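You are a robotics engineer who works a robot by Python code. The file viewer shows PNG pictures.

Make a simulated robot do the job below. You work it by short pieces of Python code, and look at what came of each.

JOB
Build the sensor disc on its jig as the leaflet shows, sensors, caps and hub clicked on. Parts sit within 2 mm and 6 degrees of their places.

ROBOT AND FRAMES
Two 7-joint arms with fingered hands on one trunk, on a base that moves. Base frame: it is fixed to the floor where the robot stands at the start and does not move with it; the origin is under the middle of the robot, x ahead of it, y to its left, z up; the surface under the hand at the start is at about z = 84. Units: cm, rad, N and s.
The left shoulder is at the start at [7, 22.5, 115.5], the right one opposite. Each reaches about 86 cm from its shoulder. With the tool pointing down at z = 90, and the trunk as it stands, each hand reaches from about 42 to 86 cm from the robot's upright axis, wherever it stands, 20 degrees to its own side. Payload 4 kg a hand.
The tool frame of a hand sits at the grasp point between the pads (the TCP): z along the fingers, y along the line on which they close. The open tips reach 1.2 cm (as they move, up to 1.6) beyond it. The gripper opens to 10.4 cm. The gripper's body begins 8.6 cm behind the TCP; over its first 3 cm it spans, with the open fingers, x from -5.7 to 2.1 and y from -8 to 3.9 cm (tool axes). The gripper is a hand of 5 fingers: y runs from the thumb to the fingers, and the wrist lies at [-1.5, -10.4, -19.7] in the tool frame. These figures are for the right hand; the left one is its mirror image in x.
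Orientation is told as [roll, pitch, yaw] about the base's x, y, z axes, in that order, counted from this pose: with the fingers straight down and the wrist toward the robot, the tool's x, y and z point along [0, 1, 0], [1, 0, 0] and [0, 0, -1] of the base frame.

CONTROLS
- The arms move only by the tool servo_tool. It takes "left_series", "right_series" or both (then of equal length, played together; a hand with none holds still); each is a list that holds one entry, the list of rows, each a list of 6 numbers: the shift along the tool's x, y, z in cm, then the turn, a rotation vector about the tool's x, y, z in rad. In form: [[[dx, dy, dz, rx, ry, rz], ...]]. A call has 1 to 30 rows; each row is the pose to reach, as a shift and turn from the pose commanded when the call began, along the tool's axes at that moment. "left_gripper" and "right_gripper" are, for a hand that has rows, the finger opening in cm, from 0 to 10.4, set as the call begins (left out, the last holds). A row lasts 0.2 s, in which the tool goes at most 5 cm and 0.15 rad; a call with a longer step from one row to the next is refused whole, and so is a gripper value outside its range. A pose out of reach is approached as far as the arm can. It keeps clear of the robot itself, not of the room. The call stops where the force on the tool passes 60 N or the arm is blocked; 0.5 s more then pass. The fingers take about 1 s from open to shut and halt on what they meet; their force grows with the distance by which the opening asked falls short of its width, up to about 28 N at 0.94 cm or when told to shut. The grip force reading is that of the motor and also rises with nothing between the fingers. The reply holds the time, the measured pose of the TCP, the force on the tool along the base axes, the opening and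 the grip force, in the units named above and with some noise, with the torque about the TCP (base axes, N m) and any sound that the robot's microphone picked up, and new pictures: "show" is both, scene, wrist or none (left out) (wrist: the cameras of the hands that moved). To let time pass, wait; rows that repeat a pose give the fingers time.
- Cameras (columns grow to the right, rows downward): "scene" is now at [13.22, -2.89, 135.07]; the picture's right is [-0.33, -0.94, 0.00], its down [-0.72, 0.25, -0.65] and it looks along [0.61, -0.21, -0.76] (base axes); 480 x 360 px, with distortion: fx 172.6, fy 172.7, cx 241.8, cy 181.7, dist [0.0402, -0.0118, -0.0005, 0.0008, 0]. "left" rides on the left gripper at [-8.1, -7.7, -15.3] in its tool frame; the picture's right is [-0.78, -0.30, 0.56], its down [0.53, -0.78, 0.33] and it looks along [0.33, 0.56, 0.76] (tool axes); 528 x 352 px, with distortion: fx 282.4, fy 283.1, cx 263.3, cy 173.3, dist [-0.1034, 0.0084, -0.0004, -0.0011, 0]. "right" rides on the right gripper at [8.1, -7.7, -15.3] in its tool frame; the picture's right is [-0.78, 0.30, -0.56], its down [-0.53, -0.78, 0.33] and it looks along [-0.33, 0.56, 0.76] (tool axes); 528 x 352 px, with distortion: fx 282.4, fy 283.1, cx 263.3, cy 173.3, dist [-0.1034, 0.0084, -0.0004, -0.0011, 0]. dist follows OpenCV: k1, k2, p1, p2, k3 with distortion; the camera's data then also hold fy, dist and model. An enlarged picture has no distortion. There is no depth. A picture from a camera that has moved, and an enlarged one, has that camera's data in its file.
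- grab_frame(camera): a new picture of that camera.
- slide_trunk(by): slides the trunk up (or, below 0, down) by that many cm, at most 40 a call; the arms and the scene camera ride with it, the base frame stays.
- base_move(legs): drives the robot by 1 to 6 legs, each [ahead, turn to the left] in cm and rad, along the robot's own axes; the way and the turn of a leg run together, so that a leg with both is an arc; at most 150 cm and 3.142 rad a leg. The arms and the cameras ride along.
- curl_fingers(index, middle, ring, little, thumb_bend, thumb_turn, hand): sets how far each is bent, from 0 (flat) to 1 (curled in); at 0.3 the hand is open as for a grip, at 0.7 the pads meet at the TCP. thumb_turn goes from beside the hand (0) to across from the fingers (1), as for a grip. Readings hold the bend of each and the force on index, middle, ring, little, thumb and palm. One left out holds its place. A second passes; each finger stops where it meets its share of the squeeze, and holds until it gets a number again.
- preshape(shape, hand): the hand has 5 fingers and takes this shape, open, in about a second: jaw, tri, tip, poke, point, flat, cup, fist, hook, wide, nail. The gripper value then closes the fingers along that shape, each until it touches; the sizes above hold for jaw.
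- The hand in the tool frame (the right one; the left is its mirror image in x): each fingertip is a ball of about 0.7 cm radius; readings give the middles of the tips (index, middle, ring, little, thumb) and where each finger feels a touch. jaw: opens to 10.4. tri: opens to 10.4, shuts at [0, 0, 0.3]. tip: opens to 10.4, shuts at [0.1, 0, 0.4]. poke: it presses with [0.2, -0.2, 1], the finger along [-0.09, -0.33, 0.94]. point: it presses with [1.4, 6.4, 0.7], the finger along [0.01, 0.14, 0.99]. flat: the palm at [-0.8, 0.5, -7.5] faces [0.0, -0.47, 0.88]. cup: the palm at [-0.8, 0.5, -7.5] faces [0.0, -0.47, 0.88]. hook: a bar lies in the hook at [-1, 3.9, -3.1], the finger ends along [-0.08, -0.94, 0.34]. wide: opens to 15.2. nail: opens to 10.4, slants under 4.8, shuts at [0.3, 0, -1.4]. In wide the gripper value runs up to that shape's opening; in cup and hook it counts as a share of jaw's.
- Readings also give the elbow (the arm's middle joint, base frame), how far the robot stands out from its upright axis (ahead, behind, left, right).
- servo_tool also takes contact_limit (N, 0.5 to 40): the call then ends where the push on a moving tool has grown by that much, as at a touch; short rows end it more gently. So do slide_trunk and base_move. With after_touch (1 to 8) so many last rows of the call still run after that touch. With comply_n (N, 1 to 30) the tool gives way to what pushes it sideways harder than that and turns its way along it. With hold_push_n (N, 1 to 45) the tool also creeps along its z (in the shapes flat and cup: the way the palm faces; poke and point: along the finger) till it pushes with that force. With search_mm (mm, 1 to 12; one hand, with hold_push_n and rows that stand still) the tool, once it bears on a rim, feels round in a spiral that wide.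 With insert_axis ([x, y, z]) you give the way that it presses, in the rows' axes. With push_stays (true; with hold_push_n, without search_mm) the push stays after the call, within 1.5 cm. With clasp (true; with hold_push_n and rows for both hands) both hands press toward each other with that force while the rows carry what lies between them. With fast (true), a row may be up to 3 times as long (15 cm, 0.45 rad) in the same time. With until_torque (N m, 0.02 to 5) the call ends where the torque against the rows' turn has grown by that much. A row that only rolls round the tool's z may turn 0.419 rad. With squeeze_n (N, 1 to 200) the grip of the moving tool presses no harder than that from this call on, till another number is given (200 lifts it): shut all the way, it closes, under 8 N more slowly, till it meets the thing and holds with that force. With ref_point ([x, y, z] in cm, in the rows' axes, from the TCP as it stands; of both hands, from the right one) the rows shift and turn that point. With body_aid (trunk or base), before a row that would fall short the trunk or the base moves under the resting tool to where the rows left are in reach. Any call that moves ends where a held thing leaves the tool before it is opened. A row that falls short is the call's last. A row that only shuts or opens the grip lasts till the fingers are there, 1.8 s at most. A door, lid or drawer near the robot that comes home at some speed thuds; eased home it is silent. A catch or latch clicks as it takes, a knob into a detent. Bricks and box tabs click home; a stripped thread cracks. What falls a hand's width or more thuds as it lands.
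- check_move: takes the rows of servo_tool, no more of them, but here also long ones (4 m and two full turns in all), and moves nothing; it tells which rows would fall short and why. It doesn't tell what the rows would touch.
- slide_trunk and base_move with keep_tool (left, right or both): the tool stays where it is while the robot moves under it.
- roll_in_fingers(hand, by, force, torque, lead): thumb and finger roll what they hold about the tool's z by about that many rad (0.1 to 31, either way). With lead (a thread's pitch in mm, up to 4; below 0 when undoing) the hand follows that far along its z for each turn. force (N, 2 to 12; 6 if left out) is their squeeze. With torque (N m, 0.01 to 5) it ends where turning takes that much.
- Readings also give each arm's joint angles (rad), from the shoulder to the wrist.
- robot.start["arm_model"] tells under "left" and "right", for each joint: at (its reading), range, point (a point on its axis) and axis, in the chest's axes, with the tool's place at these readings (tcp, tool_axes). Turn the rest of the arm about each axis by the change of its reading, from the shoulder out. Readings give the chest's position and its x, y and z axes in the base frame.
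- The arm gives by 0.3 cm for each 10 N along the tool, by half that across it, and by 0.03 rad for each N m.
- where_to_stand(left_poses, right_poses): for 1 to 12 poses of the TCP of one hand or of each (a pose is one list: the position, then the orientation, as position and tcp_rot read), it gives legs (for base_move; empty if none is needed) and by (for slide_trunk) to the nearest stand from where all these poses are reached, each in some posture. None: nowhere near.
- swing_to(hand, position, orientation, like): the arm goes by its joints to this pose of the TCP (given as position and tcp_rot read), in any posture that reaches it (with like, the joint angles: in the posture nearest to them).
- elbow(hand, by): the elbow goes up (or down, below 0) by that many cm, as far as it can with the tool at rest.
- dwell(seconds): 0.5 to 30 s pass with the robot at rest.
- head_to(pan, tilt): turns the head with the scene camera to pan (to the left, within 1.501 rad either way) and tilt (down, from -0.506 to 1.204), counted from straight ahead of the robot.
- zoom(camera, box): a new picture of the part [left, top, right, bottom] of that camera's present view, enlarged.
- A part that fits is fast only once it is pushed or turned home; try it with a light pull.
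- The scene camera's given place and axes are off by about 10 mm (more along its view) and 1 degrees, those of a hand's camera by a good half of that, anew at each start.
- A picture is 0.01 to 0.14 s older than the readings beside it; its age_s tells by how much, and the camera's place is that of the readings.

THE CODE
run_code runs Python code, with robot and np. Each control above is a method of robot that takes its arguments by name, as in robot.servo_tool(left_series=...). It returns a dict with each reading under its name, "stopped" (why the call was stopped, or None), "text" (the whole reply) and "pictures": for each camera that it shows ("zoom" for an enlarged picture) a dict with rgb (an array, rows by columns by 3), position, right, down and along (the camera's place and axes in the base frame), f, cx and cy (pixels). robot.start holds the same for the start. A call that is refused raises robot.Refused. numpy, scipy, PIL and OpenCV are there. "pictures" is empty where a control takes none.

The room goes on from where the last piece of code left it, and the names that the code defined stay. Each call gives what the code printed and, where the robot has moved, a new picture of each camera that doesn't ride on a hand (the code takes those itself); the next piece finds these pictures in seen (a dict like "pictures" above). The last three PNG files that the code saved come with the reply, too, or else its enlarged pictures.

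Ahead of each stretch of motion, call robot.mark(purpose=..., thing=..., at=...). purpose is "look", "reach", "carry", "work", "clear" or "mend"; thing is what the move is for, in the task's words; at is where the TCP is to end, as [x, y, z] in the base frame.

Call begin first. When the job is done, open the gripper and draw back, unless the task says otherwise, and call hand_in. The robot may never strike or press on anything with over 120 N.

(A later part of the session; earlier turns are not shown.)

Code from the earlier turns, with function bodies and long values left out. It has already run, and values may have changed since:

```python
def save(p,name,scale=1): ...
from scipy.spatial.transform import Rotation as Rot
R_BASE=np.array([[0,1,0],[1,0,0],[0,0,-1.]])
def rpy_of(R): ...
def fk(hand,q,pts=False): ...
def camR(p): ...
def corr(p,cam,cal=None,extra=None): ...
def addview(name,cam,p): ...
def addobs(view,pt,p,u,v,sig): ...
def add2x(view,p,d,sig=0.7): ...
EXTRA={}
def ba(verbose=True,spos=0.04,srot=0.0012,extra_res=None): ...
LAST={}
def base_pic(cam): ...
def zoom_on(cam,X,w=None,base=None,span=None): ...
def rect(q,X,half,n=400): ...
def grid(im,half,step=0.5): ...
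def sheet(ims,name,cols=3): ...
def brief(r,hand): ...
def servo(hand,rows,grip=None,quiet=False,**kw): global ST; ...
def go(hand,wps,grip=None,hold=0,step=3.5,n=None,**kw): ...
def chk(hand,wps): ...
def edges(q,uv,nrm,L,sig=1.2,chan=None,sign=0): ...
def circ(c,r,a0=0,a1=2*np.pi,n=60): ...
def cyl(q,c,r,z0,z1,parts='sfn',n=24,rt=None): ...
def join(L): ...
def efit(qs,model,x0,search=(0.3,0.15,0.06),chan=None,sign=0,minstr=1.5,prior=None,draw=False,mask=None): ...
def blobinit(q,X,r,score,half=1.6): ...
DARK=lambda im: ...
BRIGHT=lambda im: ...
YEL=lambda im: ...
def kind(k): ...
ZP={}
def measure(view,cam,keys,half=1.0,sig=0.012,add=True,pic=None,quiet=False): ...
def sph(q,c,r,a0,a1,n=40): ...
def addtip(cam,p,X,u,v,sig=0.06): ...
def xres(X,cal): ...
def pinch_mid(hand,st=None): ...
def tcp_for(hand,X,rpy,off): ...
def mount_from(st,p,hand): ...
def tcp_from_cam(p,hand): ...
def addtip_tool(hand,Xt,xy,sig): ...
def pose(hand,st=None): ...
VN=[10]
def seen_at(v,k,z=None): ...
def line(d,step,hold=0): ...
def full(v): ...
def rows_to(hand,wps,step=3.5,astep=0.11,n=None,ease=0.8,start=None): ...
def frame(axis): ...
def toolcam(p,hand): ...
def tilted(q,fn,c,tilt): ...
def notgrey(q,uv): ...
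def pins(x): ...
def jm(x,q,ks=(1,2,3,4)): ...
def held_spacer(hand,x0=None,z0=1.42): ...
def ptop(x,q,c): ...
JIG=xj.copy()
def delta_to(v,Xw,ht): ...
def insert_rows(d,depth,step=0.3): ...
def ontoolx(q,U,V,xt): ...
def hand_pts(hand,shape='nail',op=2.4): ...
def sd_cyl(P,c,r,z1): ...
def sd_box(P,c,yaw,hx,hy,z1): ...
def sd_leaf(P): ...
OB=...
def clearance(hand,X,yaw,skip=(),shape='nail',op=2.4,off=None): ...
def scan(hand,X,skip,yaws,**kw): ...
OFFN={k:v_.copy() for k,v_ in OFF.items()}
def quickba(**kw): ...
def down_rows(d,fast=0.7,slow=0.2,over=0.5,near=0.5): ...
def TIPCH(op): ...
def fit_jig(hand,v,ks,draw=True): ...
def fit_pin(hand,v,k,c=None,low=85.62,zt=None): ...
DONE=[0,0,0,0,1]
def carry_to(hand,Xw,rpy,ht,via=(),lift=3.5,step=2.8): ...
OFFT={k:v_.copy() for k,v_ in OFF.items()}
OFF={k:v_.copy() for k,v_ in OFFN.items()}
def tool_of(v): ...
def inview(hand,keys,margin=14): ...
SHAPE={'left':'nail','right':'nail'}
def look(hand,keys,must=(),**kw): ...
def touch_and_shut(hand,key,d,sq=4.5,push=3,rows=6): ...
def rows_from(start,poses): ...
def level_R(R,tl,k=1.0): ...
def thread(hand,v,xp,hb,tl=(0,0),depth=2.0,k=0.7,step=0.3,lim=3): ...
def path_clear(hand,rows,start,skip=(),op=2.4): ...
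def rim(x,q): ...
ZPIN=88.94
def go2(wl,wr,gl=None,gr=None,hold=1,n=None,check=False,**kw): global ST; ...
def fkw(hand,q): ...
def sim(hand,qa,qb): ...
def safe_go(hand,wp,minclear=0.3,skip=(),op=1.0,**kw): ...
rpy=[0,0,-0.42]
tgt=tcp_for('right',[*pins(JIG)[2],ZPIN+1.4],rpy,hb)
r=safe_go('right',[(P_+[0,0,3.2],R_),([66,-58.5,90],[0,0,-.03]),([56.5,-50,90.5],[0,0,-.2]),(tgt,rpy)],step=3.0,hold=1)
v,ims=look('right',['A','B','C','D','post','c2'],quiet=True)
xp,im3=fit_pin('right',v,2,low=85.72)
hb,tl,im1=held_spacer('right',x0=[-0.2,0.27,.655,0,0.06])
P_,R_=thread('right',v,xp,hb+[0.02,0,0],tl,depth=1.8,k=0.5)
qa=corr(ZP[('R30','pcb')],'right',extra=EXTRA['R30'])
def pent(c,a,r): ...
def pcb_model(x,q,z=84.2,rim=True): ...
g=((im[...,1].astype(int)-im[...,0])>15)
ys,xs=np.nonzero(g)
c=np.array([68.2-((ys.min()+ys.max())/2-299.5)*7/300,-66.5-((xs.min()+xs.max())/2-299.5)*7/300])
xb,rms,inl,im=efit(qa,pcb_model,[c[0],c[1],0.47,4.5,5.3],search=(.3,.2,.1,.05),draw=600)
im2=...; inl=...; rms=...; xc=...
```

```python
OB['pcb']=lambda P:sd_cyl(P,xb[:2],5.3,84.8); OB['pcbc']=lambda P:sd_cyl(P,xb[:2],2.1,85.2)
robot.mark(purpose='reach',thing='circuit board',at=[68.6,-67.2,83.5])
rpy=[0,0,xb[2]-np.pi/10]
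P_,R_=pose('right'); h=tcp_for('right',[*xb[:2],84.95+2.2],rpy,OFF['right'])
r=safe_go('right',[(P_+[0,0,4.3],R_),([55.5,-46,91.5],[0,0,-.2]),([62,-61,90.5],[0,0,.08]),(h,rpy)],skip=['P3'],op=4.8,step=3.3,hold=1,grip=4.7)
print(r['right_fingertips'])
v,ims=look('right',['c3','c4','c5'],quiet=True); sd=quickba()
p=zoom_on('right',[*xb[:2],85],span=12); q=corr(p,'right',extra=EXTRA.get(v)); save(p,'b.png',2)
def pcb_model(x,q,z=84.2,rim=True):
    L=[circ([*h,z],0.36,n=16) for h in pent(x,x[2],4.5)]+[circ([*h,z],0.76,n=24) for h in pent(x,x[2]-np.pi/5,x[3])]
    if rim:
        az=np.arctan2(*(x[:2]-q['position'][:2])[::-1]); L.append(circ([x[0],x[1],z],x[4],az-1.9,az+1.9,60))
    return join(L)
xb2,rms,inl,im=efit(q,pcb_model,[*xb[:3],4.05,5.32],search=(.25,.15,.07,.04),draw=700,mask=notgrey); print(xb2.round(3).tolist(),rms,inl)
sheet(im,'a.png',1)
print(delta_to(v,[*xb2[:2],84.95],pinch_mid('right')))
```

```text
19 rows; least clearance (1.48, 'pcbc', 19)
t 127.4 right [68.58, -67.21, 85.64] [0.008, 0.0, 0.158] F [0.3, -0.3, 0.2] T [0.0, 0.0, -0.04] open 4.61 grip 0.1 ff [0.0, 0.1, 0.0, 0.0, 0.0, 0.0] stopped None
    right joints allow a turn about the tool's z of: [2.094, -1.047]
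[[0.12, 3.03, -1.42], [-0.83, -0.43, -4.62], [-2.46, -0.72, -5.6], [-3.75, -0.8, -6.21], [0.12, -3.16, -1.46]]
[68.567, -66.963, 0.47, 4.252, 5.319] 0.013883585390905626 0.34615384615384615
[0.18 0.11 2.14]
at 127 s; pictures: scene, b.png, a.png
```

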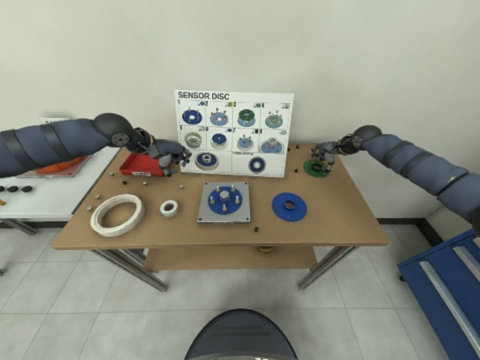

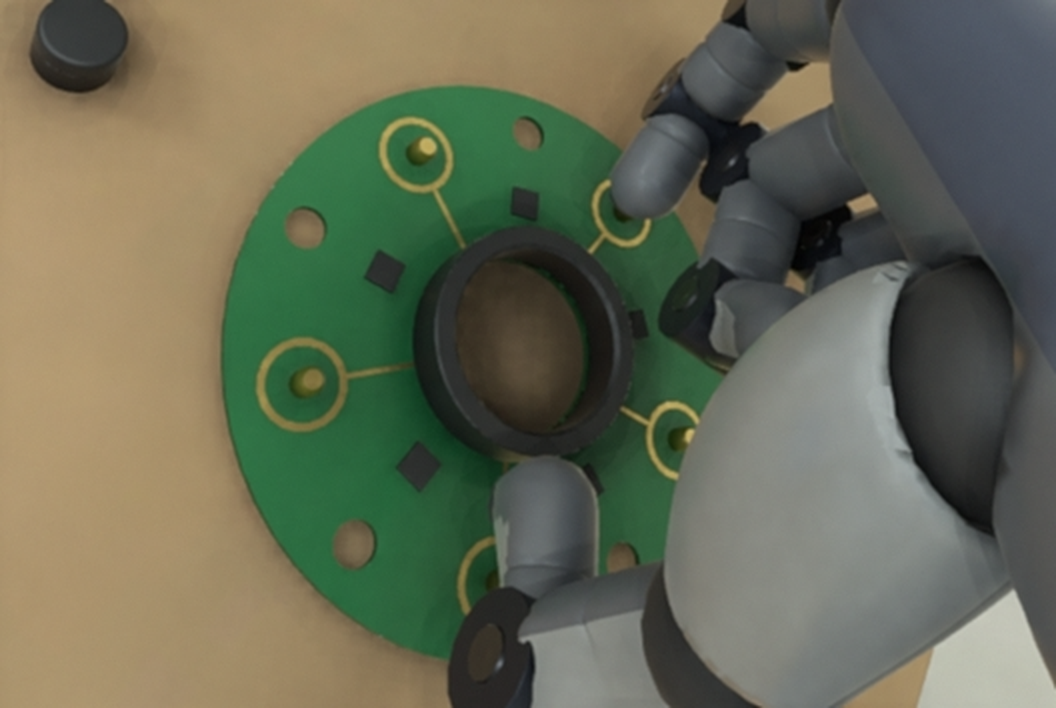

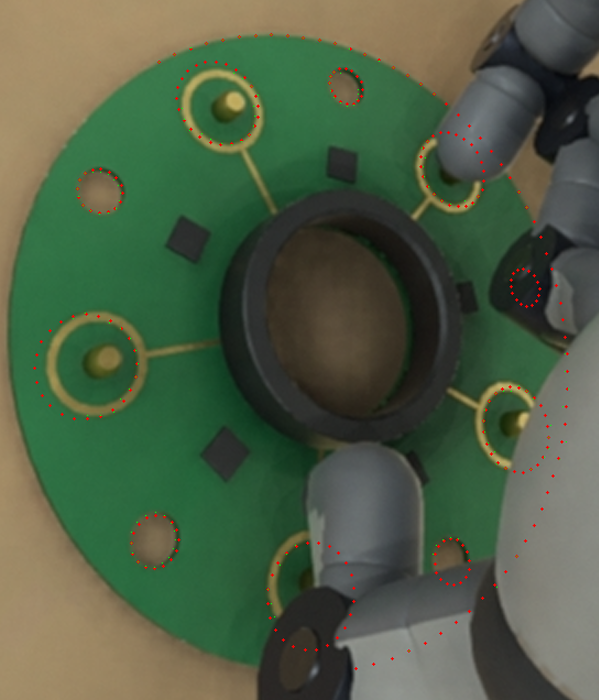

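```python
def rings(x,q,z=84.2): return join([circ([*h,z],x[4],n=30) for h in pent(x,x[2]-np.pi/5,x[3])])
xr_,rms,inl,im=efit(q,rings,[*xb2[:3],4.08,.76],search=(.2,.1,.05),draw=500,mask=notgrey,chan=(1,0,0),sign=-1); print(xr_.round(3).tolist(),rms,inl)
RPEG,RRING=xr_[3],xr_[4]
d=delta_to(v,[*xr_[:2],84.95],np.array([0.17,-0.07,-1.45])); print(d)
r=servo('right',down_rows(d),contact_limit=2)
P_,R_=pose('right'); print(P_)
p=zoom_on('right',[*xb[:2],85],span=12); q=corr(p,'right'); save(p,'b.png',2)
x,rms,inl,im=efit(q,lambda x,q:rings([*x,RPEG,RRING],q,z=P_[2]+0.72),xr_[:3],search=(.25,.1,.05),draw=500,mask=notgrey,chan=(1,0,0),sign=-1); e=R_.T@(np.array([*x[:2],P_[2]+1.45])-P_); print(x,rms,inl,e)
assert abs(P_[2]-83.5)<0.3 and abs(e[0]-.17)<0.25 and abs(e[1]+.07)<0.25
r=servo('right',[[e[0]-.17,e[1]+.07,0,0,0,0]]*6,grip=0,squeeze_n=9,hold_push_n=2.5); print(r['right_fingertips'])
base_pic('right'); save(zoom_on('right',[*xb[:2],85],span=12),'c.png',2)
```

```text
[68.573, -66.956, 0.468, 4.077, 0.766] 0.006106907002053784 0.7266666666666667
[0.13 0.12 2.15]
t 129.4 right [68.67, -67.05, 83.5] [0.008, 0.0, 0.158] F [1.1, 0.2, -0.2] T [0.02, 0.0, -0.03] open 4.69 grip 0.0 ff [0.3, 0.0, 0.1, 0.1, 0.2, 0.0] stopped stopped in row 7 (right hand): the force on the tool changed by as much as was asked; the commanded pose now lies on the row's line, as far along as the tool got
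    right_touch: [-, -, -, -, [-0.31, -2.6, -0.63]] | right joints allow a turn about the tool's z of: [2.094, -1.047] | stopped in row 7 (right hand): the force on the tool changed by as much as was asked; the commanded pose now lies on the row's line, as far along as the tool got
[ 68.74 -67.1   83.59]
[ 68.51 -67.02   0.47] 0.012211581540166593 0.3333333333333333 [ 0.12 -0.21 -1.45]
t 131.1 right [68.59, -67.21, 83.32] [0.008, -0.002, 0.156] F [-1.8, -0.4, 3.5] T [0.01, -0.06, 0.0] open 3.58 grip 9.0 ff [10.1, 0.0, 0.1, 0.0, 9.6, 0.1] stopped None
    left_mean force: [0.01, -0.2, 0.03] | right_mean force: [-0.08, 0.02, 1.93] | right_touch: [[0.31, 1.97, -1.19], -, -, -, [-0.11, -2.06, -1.08]] | right joints allow a turn about the tool's z of: [2.094, -1.047]
[[0.22, 2.54, -1.43], [-0.85, -0.22, -5.6], [-2.48, -0.57, -6.33], [-3.68, -0.7, -6.78], [0.07, -2.63, -1.38]]
at 131 s; pictures: scene, b.png, c.png
```

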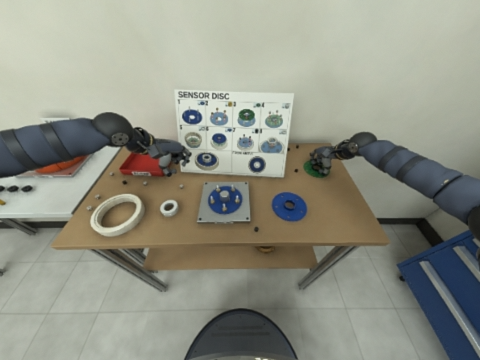

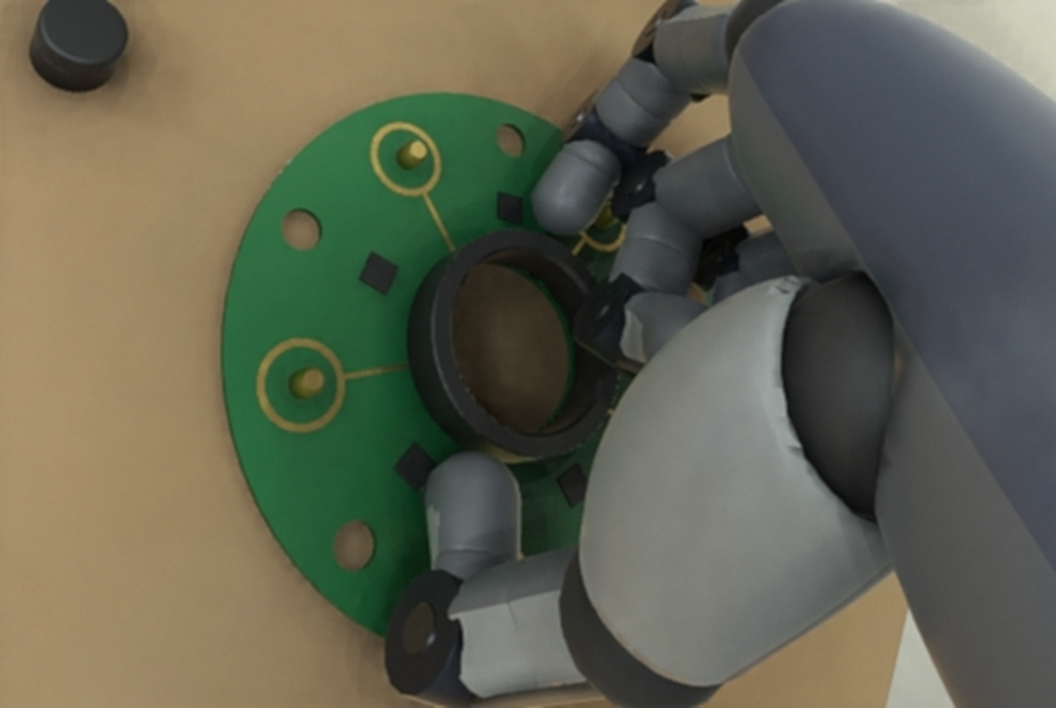

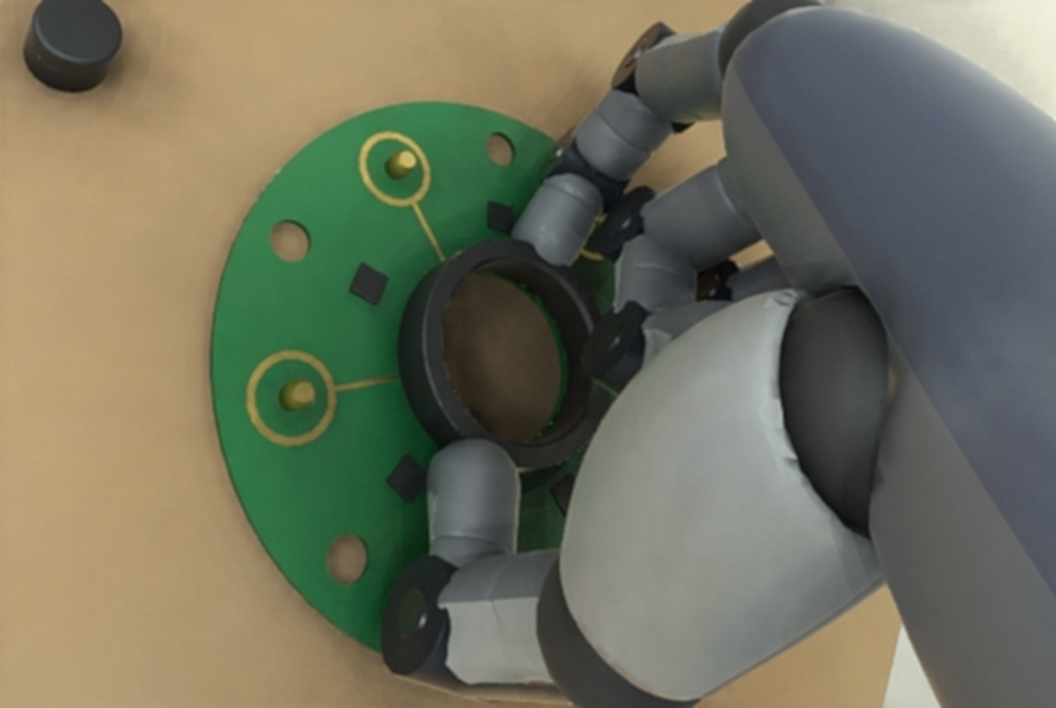

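```python
def held_plate(hand,x0,feat,mask=notgrey,search=(.25,.15,.08,.05),draw=600,prior=(1,1,1,.1,.1,.1)):
    """x: centre of the top face (upright tool frame), turn, tilt"""
    P,R=pose(hand); p=zoom_on(hand,P+R@(R_BASE@np.array(x0[:3])),span=13); q=toolcam(p,hand)
    def model(x,q): return tilted(q,lambda ql:feat(ql,x[3]),np.array(x[:3]),x[4:6])
    x=efit(q,model,x0,search=search[:2],prior=[1,1,.01,.1,.003,.003],mask=mask)[0]
    x,rms,inl,im=efit(q,model,x,search=search[1:],prior=list(prior),draw=draw,mask=mask)
    print('plate',x.round(3).tolist(),'rms %.3f inl %.2f'%(rms,inl)); return x,im
def pcb_feat(ql,a):
    az=np.arctan2(*(-ql['position'][:2])[::-1])
    L=[circ([*h,0],0.36,n=16) for h in pent([0,0],a,4.5)]+[circ([*h,0],RRING,n=24) for h in pent([0,0],a-np.pi/5,RPEG)]
    L+=[circ([0,0,0],5.32,az+.6,az+2*np.pi-.6,90),cyl(ql,[0,0],2.08,0,0.95,'n',n=30)]
    return join(L)
P_,R_=pose('right')
xh,im1=held_plate('right',[-0.2,0.12,84.2-P_[2],np.pi/10,0,0])
def jig_both(cams,ks=range(5),zlo=87.0,zhi=88.5,span=12):
    qs=[]
    for c in cams:
        if c=='scene':
            base_pic(c); VN[0]+=1; w='S%d'%VN[0]; measure(w,c,['A','B','C','D'],quiet=True)
        else: w,_=look(c,['A','B','C','D','s5'],quiet=True)
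        qs.append((c,w,zoom_on(c,[*JIG[:2],87],span=span)))
    quickba(); qs=[corr(p,c,extra=EXTRA[w]) for c,w,p in qs]
    x,rms,inl,im=efit(qs,lambda x,q:join([cyl(q,pins([*x,JIG[3]])[k],JIG[6],zlo,zhi,'s',n=20) for k in ks]),JIG[:3],search=(.25,.15,.08,.05),prior=[.3,.3,.05],draw=500)
    print('jig',x.round(3).tolist(),'d',(x-JIG[:3]).round(3).tolist(),'rms %.3f inl %.2f'%(rms,inl)); return x,im
xj,im2=jig_both(['left','scene'])
sheet(im1+im2,'a.png',3)
```

```text
Traceback (most recent call last):
  File "code66", line 15, in <module>
    xh,im1=held_plate('right',[-0.2,0.12,84.2-P_[2],np.pi/10,0,0])
           ~~~~~~~~~~^^^^^^^^^^^^^^^^^^^^^^^^^^^^^^^^^^^^^^^^^^^^^
TypeError: held_plate() missing 1 required positional argument: 'feat'
at 131 s; pictures: none, as the robot has not moved
```

```python
xh,im1=held_plate('right',[-0.2,0.12,84.2-P_[2],np.pi/10,0,0],pcb_feat)
def jig_both(cams,ks=range(5),zlo=87.0,zhi=88.5,span=12):
    qs=[]
    for c in cams:
        if c=='scene':
            base_pic(c); VN[0]+=1; w='S%d'%VN[0]; measure(w,c,['A','B','C','D'],quiet=True)
        else: w,_=look(c,['A','B','C','D','s5'],quiet=True)
        qs.append((c,w,zoom_on(c,[*JIG[:2],87],span=span)))
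    quickba(); qs=[corr(p,c,extra=EXTRA[w]) for c,w,p in qs]
    x,rms,inl,im=efit(qs,lambda x,q:join([cyl(q,pins([*x,JIG[3]])[k],JIG[6],zlo,zhi,'s',n=20) for k in ks]),JIG[:3],search=(.25,.15,.08,.05),prior=[.3,.3,.05],draw=500)
    print('jig',x.round(3).tolist(),'d',(x-JIG[:3]).round(3).tolist(),'rms %.3f inl %.2f'%(rms,inl)); return x,im
xj,im2=jig_both(['left','scene'])
sheet(im1+im2,'a.png',3)
```

```text
plate [-0.093, 0.169, 0.574, 0.323, 0.011, -0.005] rms 0.012 inl 0.38
jig [56.041, -27.736, 0.523] d [-0.019, -0.051, 0.035] rms 0.009 inl 0.83
at 131 s; pictures: a.png
```

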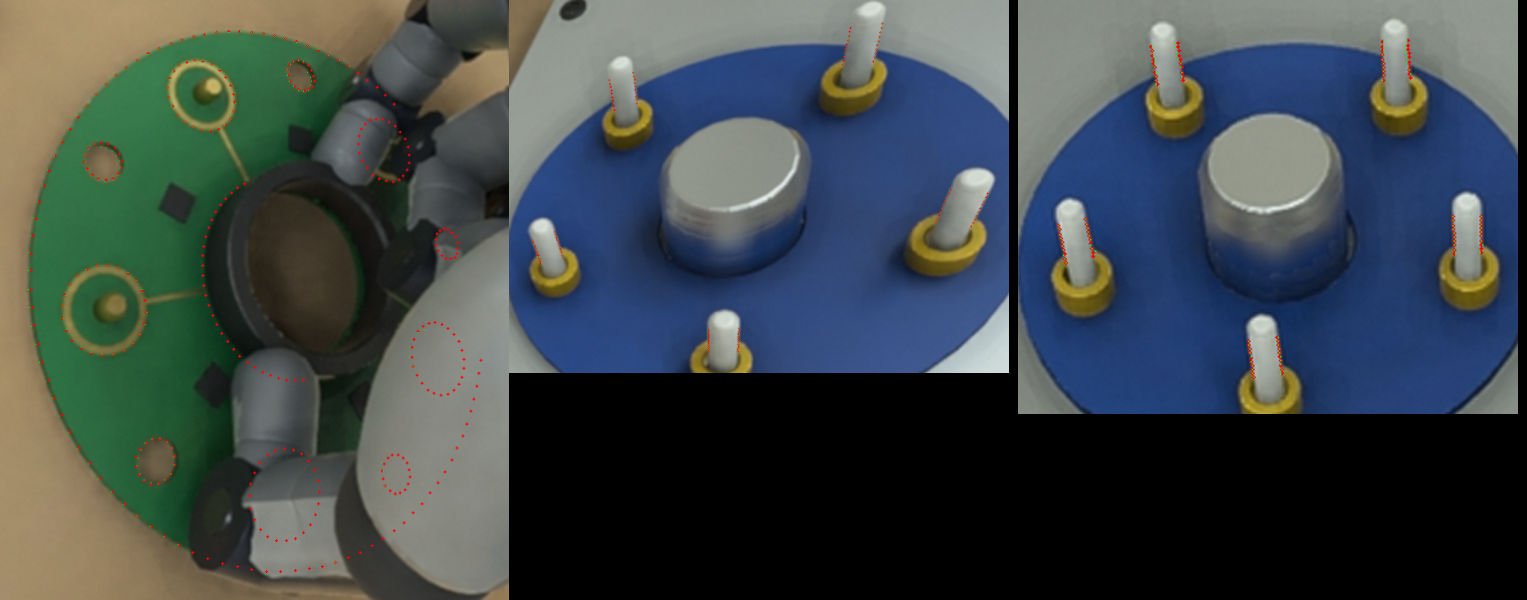

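```python
JIG[:3]=xj
for k in ('pcb','pcbc'): del OB[k]
def plate_target(xh,c,ang,z):
    """tool pose that puts the held plate level, its top face at height z"""
    Rp=Rot.from_rotvec([xh[4],xh[5],0]).as_matrix()@Rot.from_euler('z',xh[3]).as_matrix()   # plate in upright tool frame
    Ru=Rot.from_euler('z',ang).as_matrix()@Rp.T
    return np.array([c[0],c[1],z])-Ru@np.array(xh[:3]),Ru@R_BASE
robot.mark(purpose='carry',thing='circuit board',at=[56.1,-27.9,86.5])
P_,R_=pose('right'); T,Rg=plate_target(xh,JIG[:2],JIG[2],ZPIN+0.2+1.3); print(T,rpy_of(Rg))
r=safe_go('right',[(P_+[0,0,3.0],R_),([58,-58,90],R_),([55,-42,90.3],Rg),(T,Rg)],op=3.6,step=2.8,hold=2)
assert r['stopped'] is None
xh,im1=held_plate('right',xh,pcb_feat)
v,ims=look('right',['A','B','C','D','c2'],quiet=True); vl,_=look('left',['A','B','C','D','s5'],quiet=True); quickba()
pl_=zoom_on('left',[*JIG[:2],89],span=13); save(pl_,'b.png',2)
save(LAST['right'],'c.png',2); sheet(im1,'a.png',1)
T,Rg=plate_target(xh,JIG[:2],JIG[2],ZPIN+0.2); P,R=tool_of(v); print(rows_from((P,R),[(T,Rg)]))
```

```text
[ 56.16 -27.89  89.87] [-0.01  0.01  0.2 ]
24 rows; least clearance (1.88, 'P2', 20)
t 136.4 right [56.29, -27.82, 89.56] [-0.01, 0.011, 0.198] F [-0.4, -0.4, -0.7] T [0.01, 0.01, 0.0] open 3.55 grip 9.3 ff [7.6, 0.0, 0.0, 0.1, 7.6, 0.0] stopped None
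    left_mean force: [0.23, 0.22, -0.21] | right_mean force: [-0.03, 0.06, -0.17] | right_touch: [[0.23, 2.01, -1.43], -, -, -, [0.0, -1.96, -1.34]] | right joints allow a turn about the tool's z of: [2.094, -3.665]
plate [-0.065, 0.188, 0.614, 0.32, -0.013, 0.009] rms 0.011 inl 0.35
L38 B [ 63.99 -35.23   0.48] d [1.31 0.88] rms 0.014 inl 0.32
[[np.float64(-0.04243567078951799), np.float64(-0.15688529044195224), np.float64(1.1664499666949022), np.float64(-0.018141730010848237), np.float64(0.02436010025989698), np.float64(-0.0023437067859655167)]]
at 136 s; pictures: scene, b.png, c.png, a.png
```

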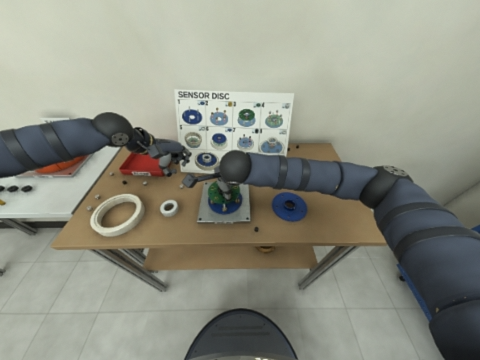

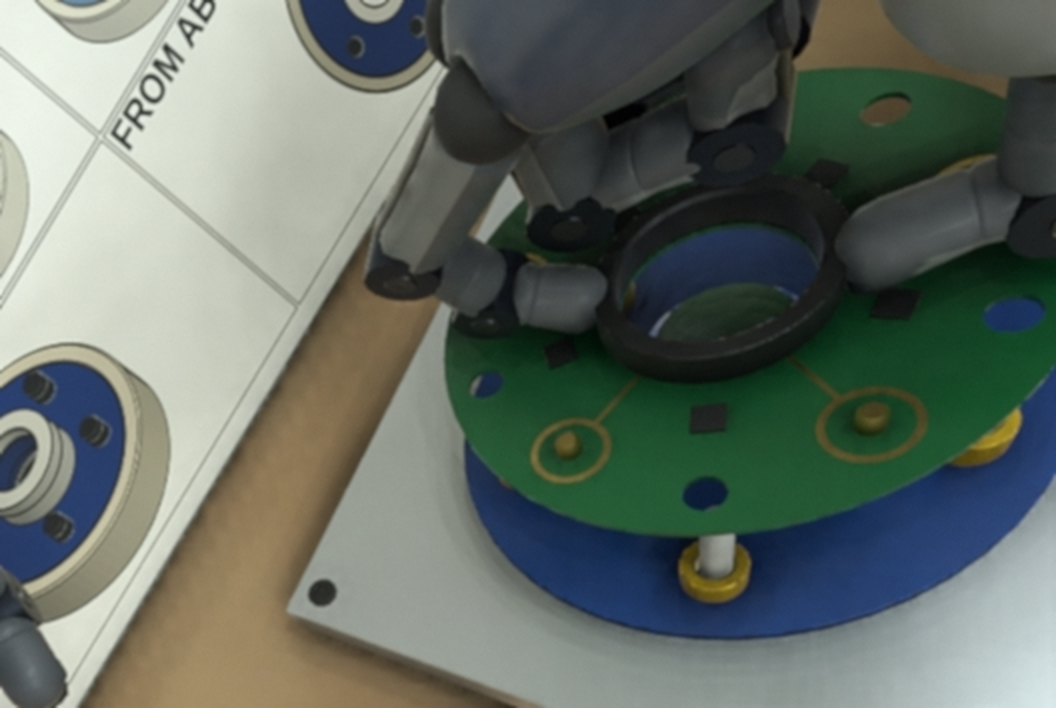

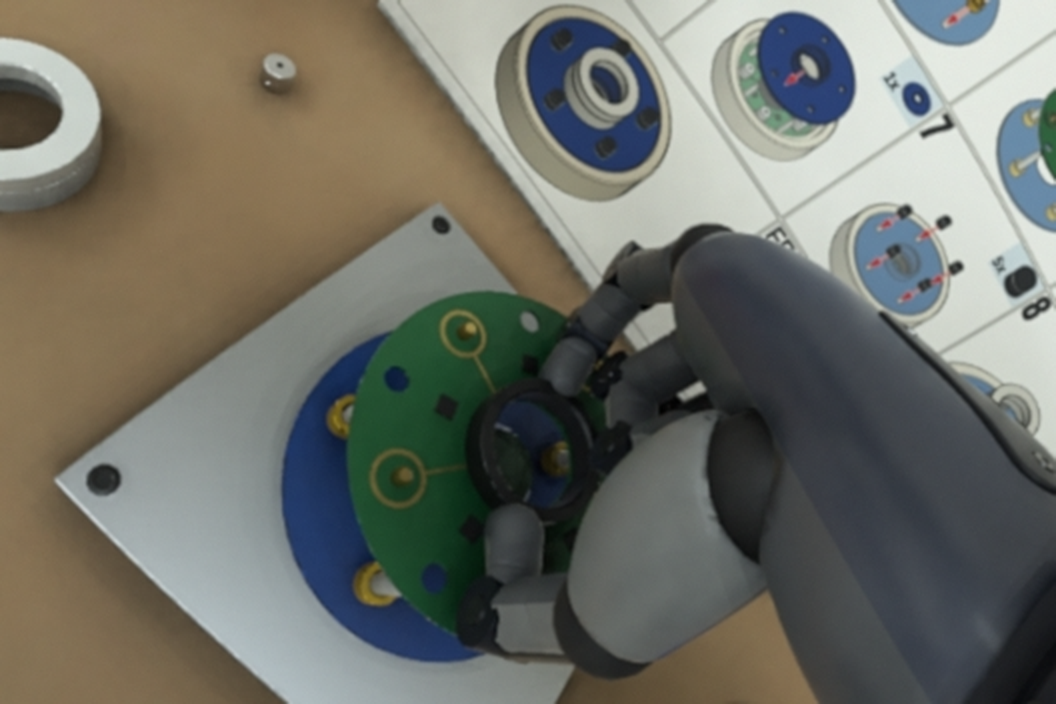

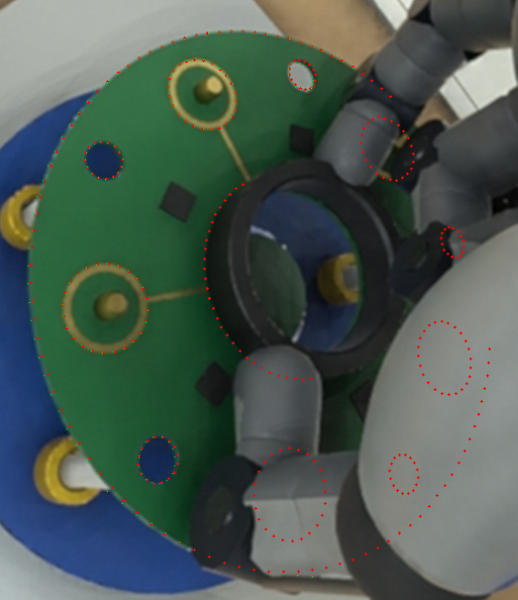

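```python
def world_plate(qs,x0,feat,search=(.25,.15,.08,.05),mask=notgrey,draw=600):
    def model(x,q): return tilted(q,lambda ql:feat(ql,x[3]),np.array(x[:3]),x[4:6])
    x,rms,inl,im=efit(qs,model,x0,search=search,prior=[1,1,1,.1,.1,.1],draw=draw,mask=mask)
    print('world plate',x.round(3).tolist(),'rms %.3f inl %.2f'%(rms,inl)); return x,im
def to_world(xh,P,R):
    Ru=R@R_BASE; Rp=Ru@Rot.from_rotvec([xh[4],xh[5],0]).as_matrix()@Rot.from_euler('z',xh[3]).as_matrix()
    n=Rp[:,2]; w=np.cross([0,0,1],n); Rz=Rot.from_rotvec(-w).as_matrix()@Rp
    return np.r_[P+Ru@np.array(xh[:3]),np.arctan2(Rz[1,0],Rz[0,0]),w[:2]]
def to_tool(xw,P,R): return to_world(np.r_[xw[:3]-P,xw[3:]],np.zeros(3),(R@R_BASE).T@R_BASE)
xw0=to_world(xh,P,R); print(xw0.round(3).tolist())
pr_=zoom_on('right',xw0[:3],span=13)
xw,im=world_plate([corr(pr_,'right',extra=EXTRA[v]),corr(pl_,'left',extra=EXTRA[vl])],xw0,pcb_feat,search=(.15,.1,.06,.04))
print(JIG[:3],to_tool(xw,P,R).round(3).tolist(),xh.round(3).tolist()); sheet(im,'a.png',2)
```

```text
[56.202, -27.631, 90.301, 0.521, -0.027, 0.013]
world plate [56.209, -27.607, 90.271, 0.522, -0.021, 0.011] rms 0.013 inl 0.33
[ 56.04 -27.74   0.52] [-0.053, 0.211, 0.584, 0.321, -0.008, 0.006] [-0.065, 0.188, 0.614, 0.32, -0.013, 0.009]
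at 136 s; pictures: a.png
```

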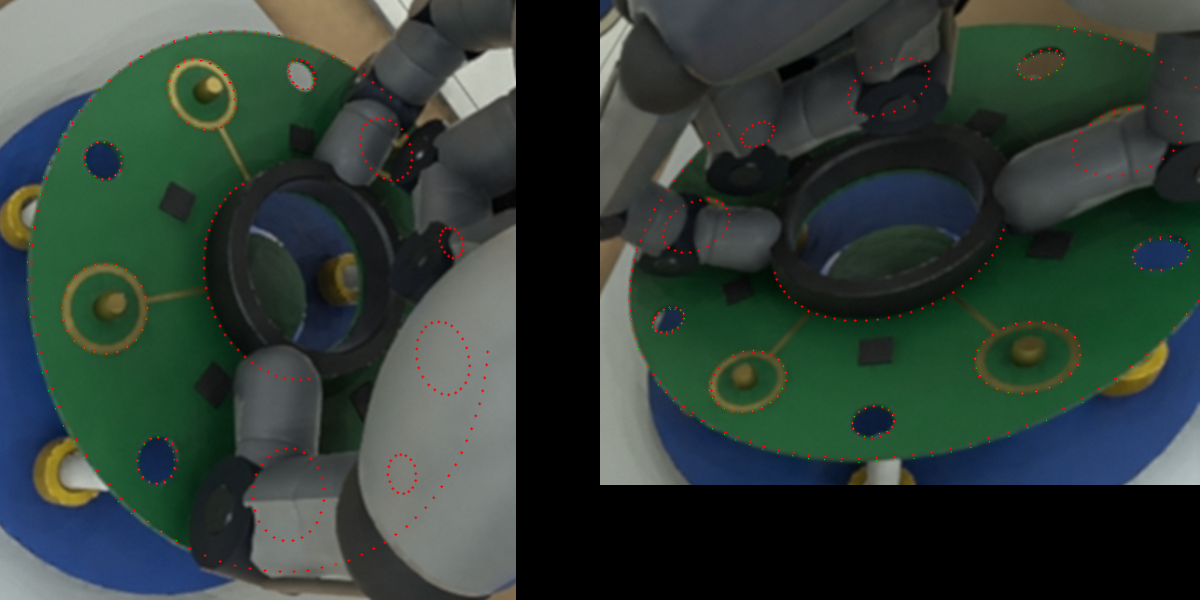

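```python
def lower_plate(hand,P,R,xh,c,ang,zs,lim=3):
    T1,Rg=plate_target(xh,c,ang,zs[0]); Rh=R@Rot.from_rotvec(0.6*Rot.from_matrix(R.T@Rg).as_rotvec()).as_matrix()
    poses=[(P*.4+T1*.6,Rh)]+[plate_target(xh,c,ang,z) for z in zs]
    return servo(hand,rows_from((P,R),poses),contact_limit=lim)
xh=to_tool(xw,P,R)
zs=[89.75,89.5,89.3,89.1,88.9,88.7,88.45,88.2,87.9,87.6,87.3,87.0,86.8,86.6,86.4]
r=lower_plate('right',P,R,xh,JIG[:2],JIG[2],zs)
P,R=pose('right'); print(to_world(xh,P,R))
base_pic('left'); save(zoom_on('left',[*JIG[:2],87.5],span=13),'b.png',2); save(zoom_on('right',[*JIG[:2],87.5],span=13),'c.png',2)
```

```text
t 140.3 right [56.19, -27.91, 86.11] [0.004, -0.001, 0.199] F [-0.7, 0.0, 0.7] T [-0.04, 0.04, -0.03] open 3.17 grip 9.1 ff [9.9, 0.0, 0.0, 0.1, 8.5, 0.1] stopped stopped in row 16 (right hand): the force on the tool changed by as much as was asked; the commanded pose now lies on the row's line, as far along as the tool got
    right_touch: [[0.21, 1.93, -1.22], -, -, -, [-0.24, -1.97, -0.82]] | right joints allow a turn about the tool's z of: [2.094, -3.665] | stopped in row 16 (right hand): the force on the tool changed by as much as was asked; the commanded pose now lies on the row's line, as far along as the tool got
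[ 56.01 -27.75  86.63   0.52  -0.01   0.  ]
at 140 s; pictures: scene, b.png, c.png
```

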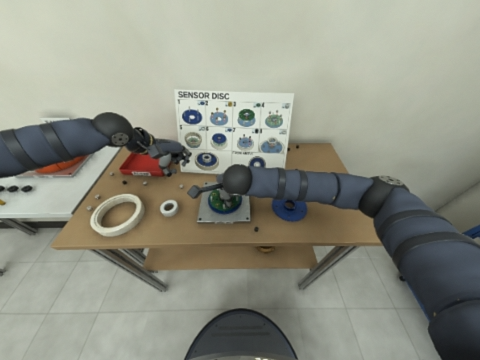

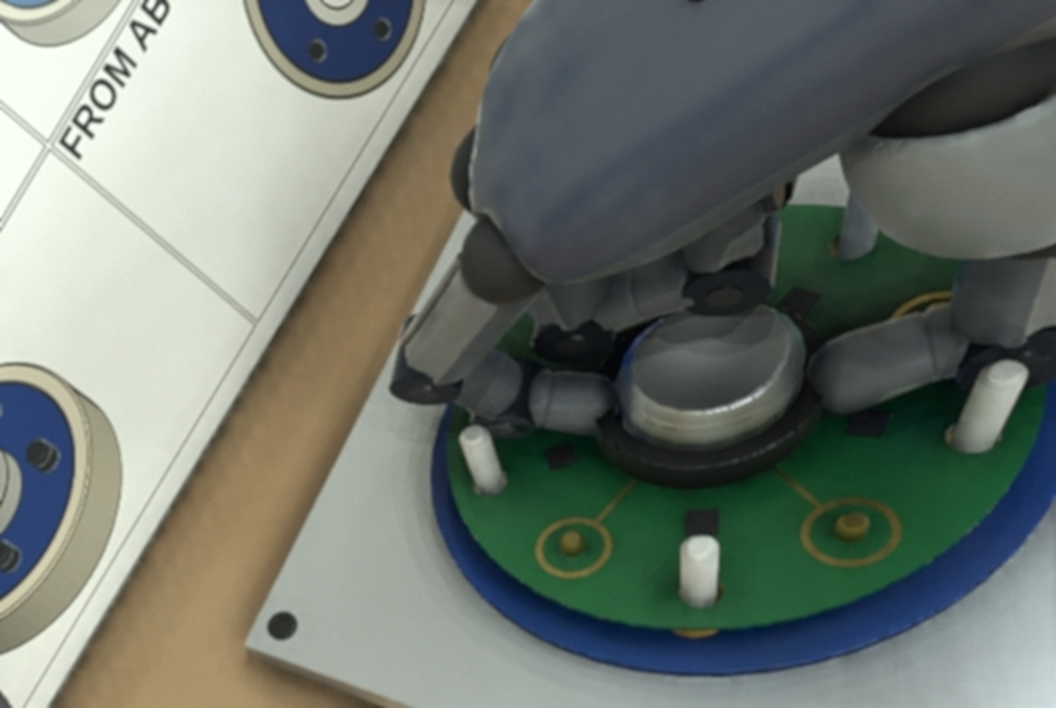

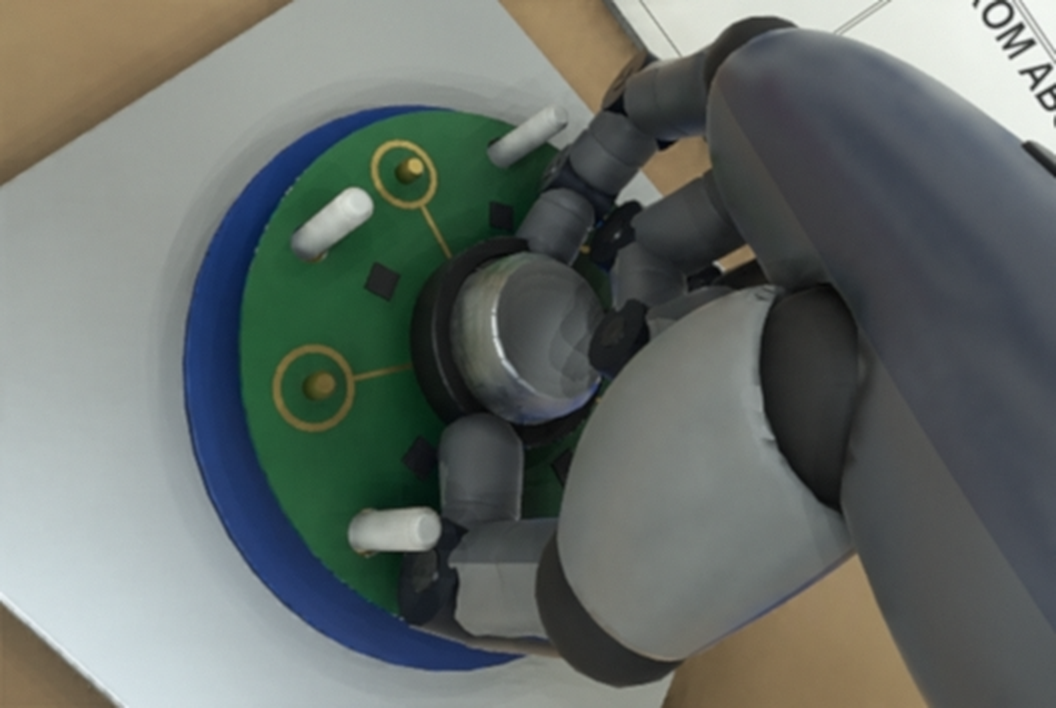

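```python
robot.mark(purpose='clear',thing='circuit board',at=[51.3,-49.8,96])
r=servo('right',[[0]*6,[0,0,-.25,0,0,0]],grip=4.6,quiet=True)
P_,R_=pose('right')
r=safe_go('right',[(P_+[0,0,4.5],R_),([53.5,-37,94],[0,0,.38]),([51.3,-49.8,95],[0,0,.6])],op=4.6,minclear=-.6,step=3.3,hold=1)
vr,_=look('right',['A','B','C','D','c2','post'],quiet=True); vl,_=look('left',['A','B','C','D','s5','post'],quiet=True)
base_pic('scene'); VN[0]+=1; vs='S%d'%VN[0]; measure(vs,'scene',['A','B','C','D'],quiet=True); quickba()
qs=[corr(zoom_on(c,[*JIG[:2],86.8],span=12),c,extra=EXTRA[w]) for c,w in (('left',vl),('right',vr),('scene',vs))]
def pcb_feat2(ql,a):
    az=np.arctan2(*(-ql['position'][:2])[::-1])
    return join([circ([*h,0],RRING,n=24) for h in pent([0,0],a-np.pi/5,RPEG)]+[circ([0,0,0],5.32,az-1.9,az+1.9,60),cyl(ql,[0,0],2.08,0,0.95,'n',n=30)])
xw,im=world_plate(qs,[*JIG[:2],86.6,JIG[2],0,0],pcb_feat2,search=(.15,.1,.06,.04),mask=None)
sheet(im,'a.png',3); save(LAST['right'],'b.png',2)
```

```text
12 rows; least clearance (0.27, 'P1', 1)
t 145.0 right [51.48, -49.88, 94.65] [0.009, -0.002, 0.599] F [-0.1, 0.2, 0.1] T [0.01, -0.02, 0.05] open 4.48 grip 0.0 ff [0.0, 0.1, 0.1, 0.0, 0.1, 0.0] stopped None
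    right joints allow a turn about the tool's z of: [2.443, -3.316]
world plate [55.988, -27.734, 86.713, 0.541, -0.001, -0.003] rms 0.015 inl 0.60
at 145 s; pictures: scene, a.png, b.png
```

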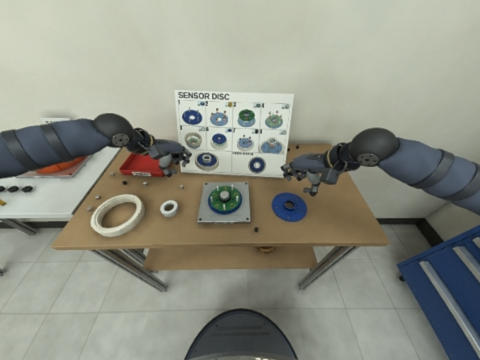

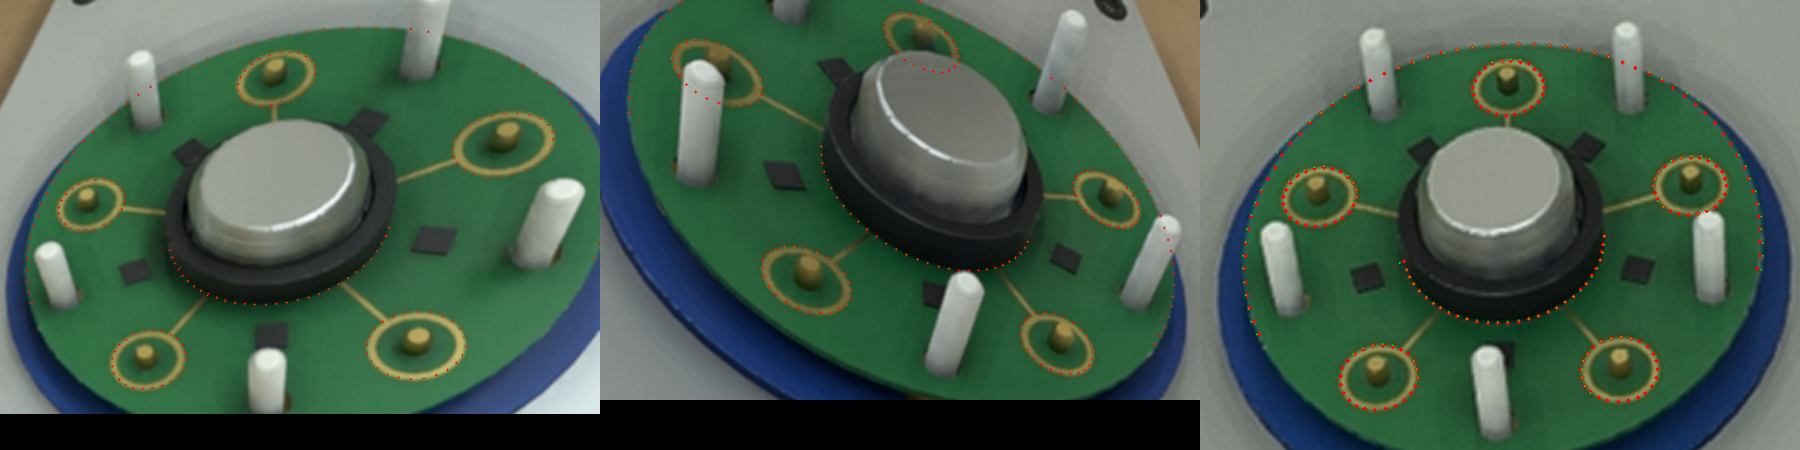

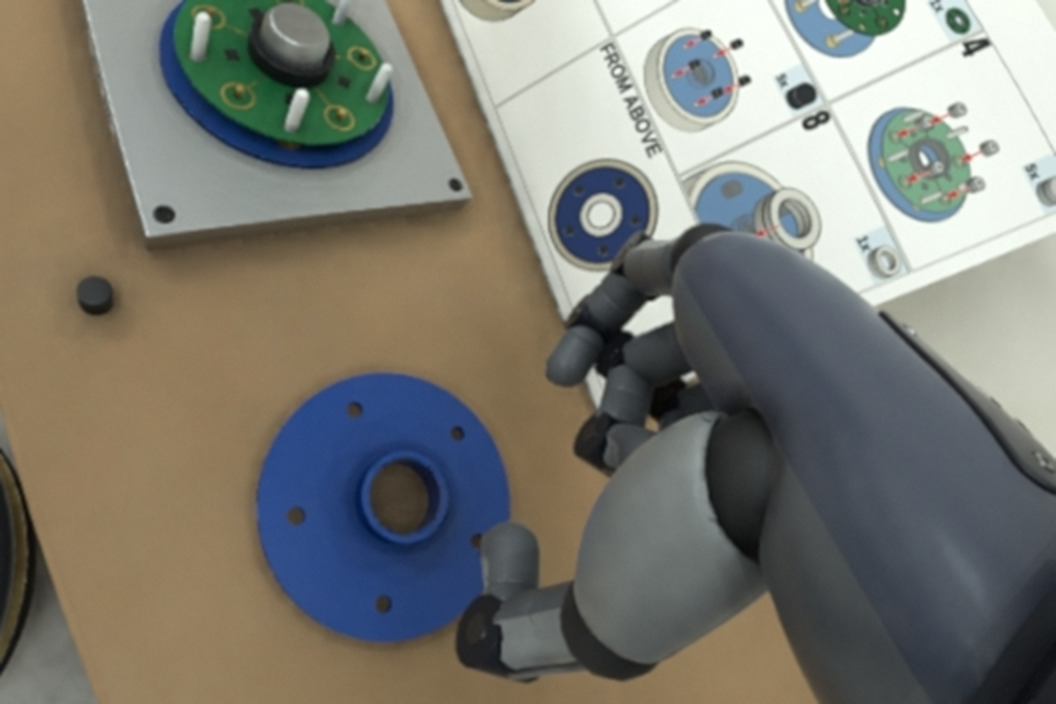

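```python
PCB=xw.copy()
def pegs(x=None):
    x=PCB if x is None else x; return pent(x,x[3]-np.pi/5,RPEG)
xj,im2=jig_both(['left','right','scene'],zlo=86.9); JIG[:3]=xj
G=pegs(); print(G)
p=zoom_on('left',[*G[3],87]); q=corr(p,'left',extra=EXTRA[vl]); save(p,'a.png',2)
print(efit(q,lambda x,q:join([cyl(q,G[3]+x[3:5],x[0],86.71,87.0,'sn'),circ([*(G[3]+x[3:5]),x[1]],x[2],n=20)]),[.2,87.3,.14,0,0],search=(.1,.06,.04))[:3])
OB['collar']=lambda P:sd_cyl(P,PCB[:2],2.08,87.67)
for k in range(5): OB['G%d'%k]=(lambda P,k=k:sd_cyl(P,pegs()[k],.65 if SENS[k] else .2,87.85 if SENS[k] else 87.3))
SENS=[1]*5
for sh,zc in (('nail',.97),('tip',.95)):
    print(sh)
    for k in range(5):
        print('G',k,np.degrees(np.arctan2(*(G[k]-PCB[:2])[::-1])).round()); scan('left',[*G[k],86.71+zc],['G%d'%k],np.arange(-1.7,1.01,.15),shape=sh,op=1.6,off=(OFFN if sh=='nail' else OFFT)['left'])
```

```text
jig [56.047, -27.709, 0.536] d [0.006, 0.026, 0.013] rms 0.011 inl 0.89
[[ 60.05 -28.09]
 [ 56.9  -31.71]
 [ 52.49 -29.83]
 [ 52.91 -25.06]
 [ 57.58 -23.98]]
(array([ 0.21, 87.29,  0.16, -0.03,  0.07]), 0.006508176919151624, np.float64(0.7352941176470589))
nail
G 0 -5.0
-1.7:-0.8 P2  -1.6:-0.9 P1  -1.4:-0.9 P1  -1.3:-0.5 P1  -1.1:-0.2 G4  -1.0:-0.4 G4  -0.8:-0.2 G4  -0.7:-0.5 collar  -0.5:-0.7 collar  -0.4:-1.3 post  -0.2:-1.7 post  -0.1:-1.8 post  0.1:-1.8 post  0.2:-1.4 post  0.4:-0.9 post  0.5:-0.7 collar  0.7:-0.2 collar  0.8:-0.3 G1  1.0:-0.3 G1
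G 1 -77.0
-1.7:-0.9 post  -1.6:-1.4 post  -1.4:-1.8 post  -1.3:-1.8 post  -1.1:-1.6 post  -1.0:-1.2 post  -0.8:-0.7 collar  -0.7:-0.5 collar  -0.5:-0.2 G2  -0.4:-0.4 G2  -0.2:-0.3 P3  -0.1:-0.7 P3  0.1:-1.0 P3  0.2:-0.7 P2  0.4:-1.0 P2  0.5:-0.6 P2  0.7:-0.2 P2  0.8:-0.1 G0  1.0:0.0 collar
G 2 -149.0
-1.7:-0.3 G3  -1.6:-0.4 G3  -1.4:-0.5 P4  -1.3:-0.8 P4  -1.1:-0.9 P4  -1.0:-0.8 P3  -0.8:-0.9 P3  -0.7:-0.6 P3  -0.5:-0.2 P3  -0.4:-0.1 G1  -0.2:-0.2 collar  -0.1:-0.6 collar  0.1:-0.7 collar  0.2:-1.2 post  0.4:-1.4 post  0.5:-1.5 post  0.7:-1.4 post  0.8:-1.1 post  1.0:-0.7 collar
G 3 139.0
-1.7:-0.1 G2  -1.6:-0.0 G2  -1.4:-0.3 collar  -1.3:-0.7 collar  -1.1:-0.8 post  -1.0:-1.3 post  -0.8:-1.5 post  -0.7:-1.5 post  -0.5:-1.4 post  -0.4:-1.0 post  -0.2:-0.7 collar  -0.1:-0.4 collar  0.1:-0.1 P5  0.2:-0.1 P5  0.4:-0.3 P5  0.5:-0.7 P5  0.7:-1.0 P5  0.8:-0.6 P5  1.0:-0.9 P4
G 4 67.0
-1.7:-1.3 post  -1.6:-0.9 post  -1.4:-0.6 collar  -1.3:-0.2 collar  -1.1:-0.1 P1  -1.0:-0.1 P1  -0.8:-0.4 P1  -0.7:-0.8 P1  -0.5:-0.9 P1  -0.4:-0.7 P5  -0.2:-1.0 P5  -0.1:-0.7 P5  0.1:-0.3 P5  0.2:-0.4 G3  0.4:-0.3 G3  0.5:-0.3 collar  0.7:-0.7 collar  0.8:-1.0 post  1.0:-1.5 post
tip
G 0 -5.0
-1.7:-0.8 P2  -1.6:-0.9 P1  -1.4:-0.9 P1  -1.3:-0.6 P1  -1.1:-0.2 P1  -1.0:0.2 P1  -0.8:0.3 collar  -0.7:-0.1 post  -0.5:-0.4 post  -0.4:-0.6 post  -0.2:-0.8 post  -0.1:-0.8 post  0.1:-0.8 post  0.2:-0.7 post  0.4:-0.4 post  0.5:-0.1 post  0.7:0.2 collar  0.8:0.2 P2  1.0:-0.1 P2
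G 1 -77.0
-1.7:-0.5 post  -1.6:-0.7 post  -1.4:-0.8 post  -1.3:-0.8 post  -1.1:-0.7 post  -1.0:-0.5 post  -0.8:-0.3 post  -0.7:0.1 collar  -0.5:0.3 collar  -0.4:0.0 P3  -0.2:-0.4 P3  -0.1:-0.7 P3  0.1:-1.0 P3  0.2:-0.8 P3  0.4:-0.9 P2  0.5:-0.7 P2  0.7:-0.3 P2  0.8:0.0 P2  1.0:0.3 collar
G 2 -149.0
-1.7:0.2 P4  -1.6:-0.1 P4  -1.4:-0.5 P4  -1.3:-0.9 P4  -1.1:-0.9 P4  -1.0:-0.8 P3  -0.8:-0.9 P3  -0.7:-0.6 P3  -0.5:-0.3 P3  -0.4:0.1 P3  -0.2:0.2 collar  -0.1:-0.1 collar  0.1:-0.2 collar  0.2:-0.5 post  0.4:-0.7 post  0.5:-0.7 post  0.7:-0.7 post  0.8:-0.5 post  1.0:-0.2 post
G 3 139.0
-1.7:-0.1 P4  -1.6:0.2 P4  -1.4:0.1 collar  -1.3:-0.1 collar  -1.1:-0.3 post  -1.0:-0.6 post  -0.8:-0.7 post  -0.7:-0.7 post  -0.5:-0.7 post  -0.4:-0.5 post  -0.2:-0.2 post  -0.1:0.0 collar  0.1:0.3 collar  0.2:0.1 P5  0.4:-0.3 P5  0.5:-0.6 P5  0.7:-0.8 P5  0.8:-0.6 P5  1.0:-0.9 P4
G 4 67.0
-1.7:-0.7 post  -1.6:-0.4 post  -1.4:-0.1 post  -1.3:0.1 collar  -1.1:0.3 P1  -1.0:-0.0 P1  -0.8:-0.4 P1  -0.7:-0.7 P1  -0.5:-0.8 P1  -0.4:-0.8 P5  -0.2:-1.0 P5  -0.1:-0.8 P5  0.1:-0.4 P5  0.2:-0.0 P5  0.4:0.3 P5  0.5:0.1 collar  0.7:-0.2 post  0.8:-0.5 post  1.0:-0.7 post
at 145 s; pictures: a.png
```

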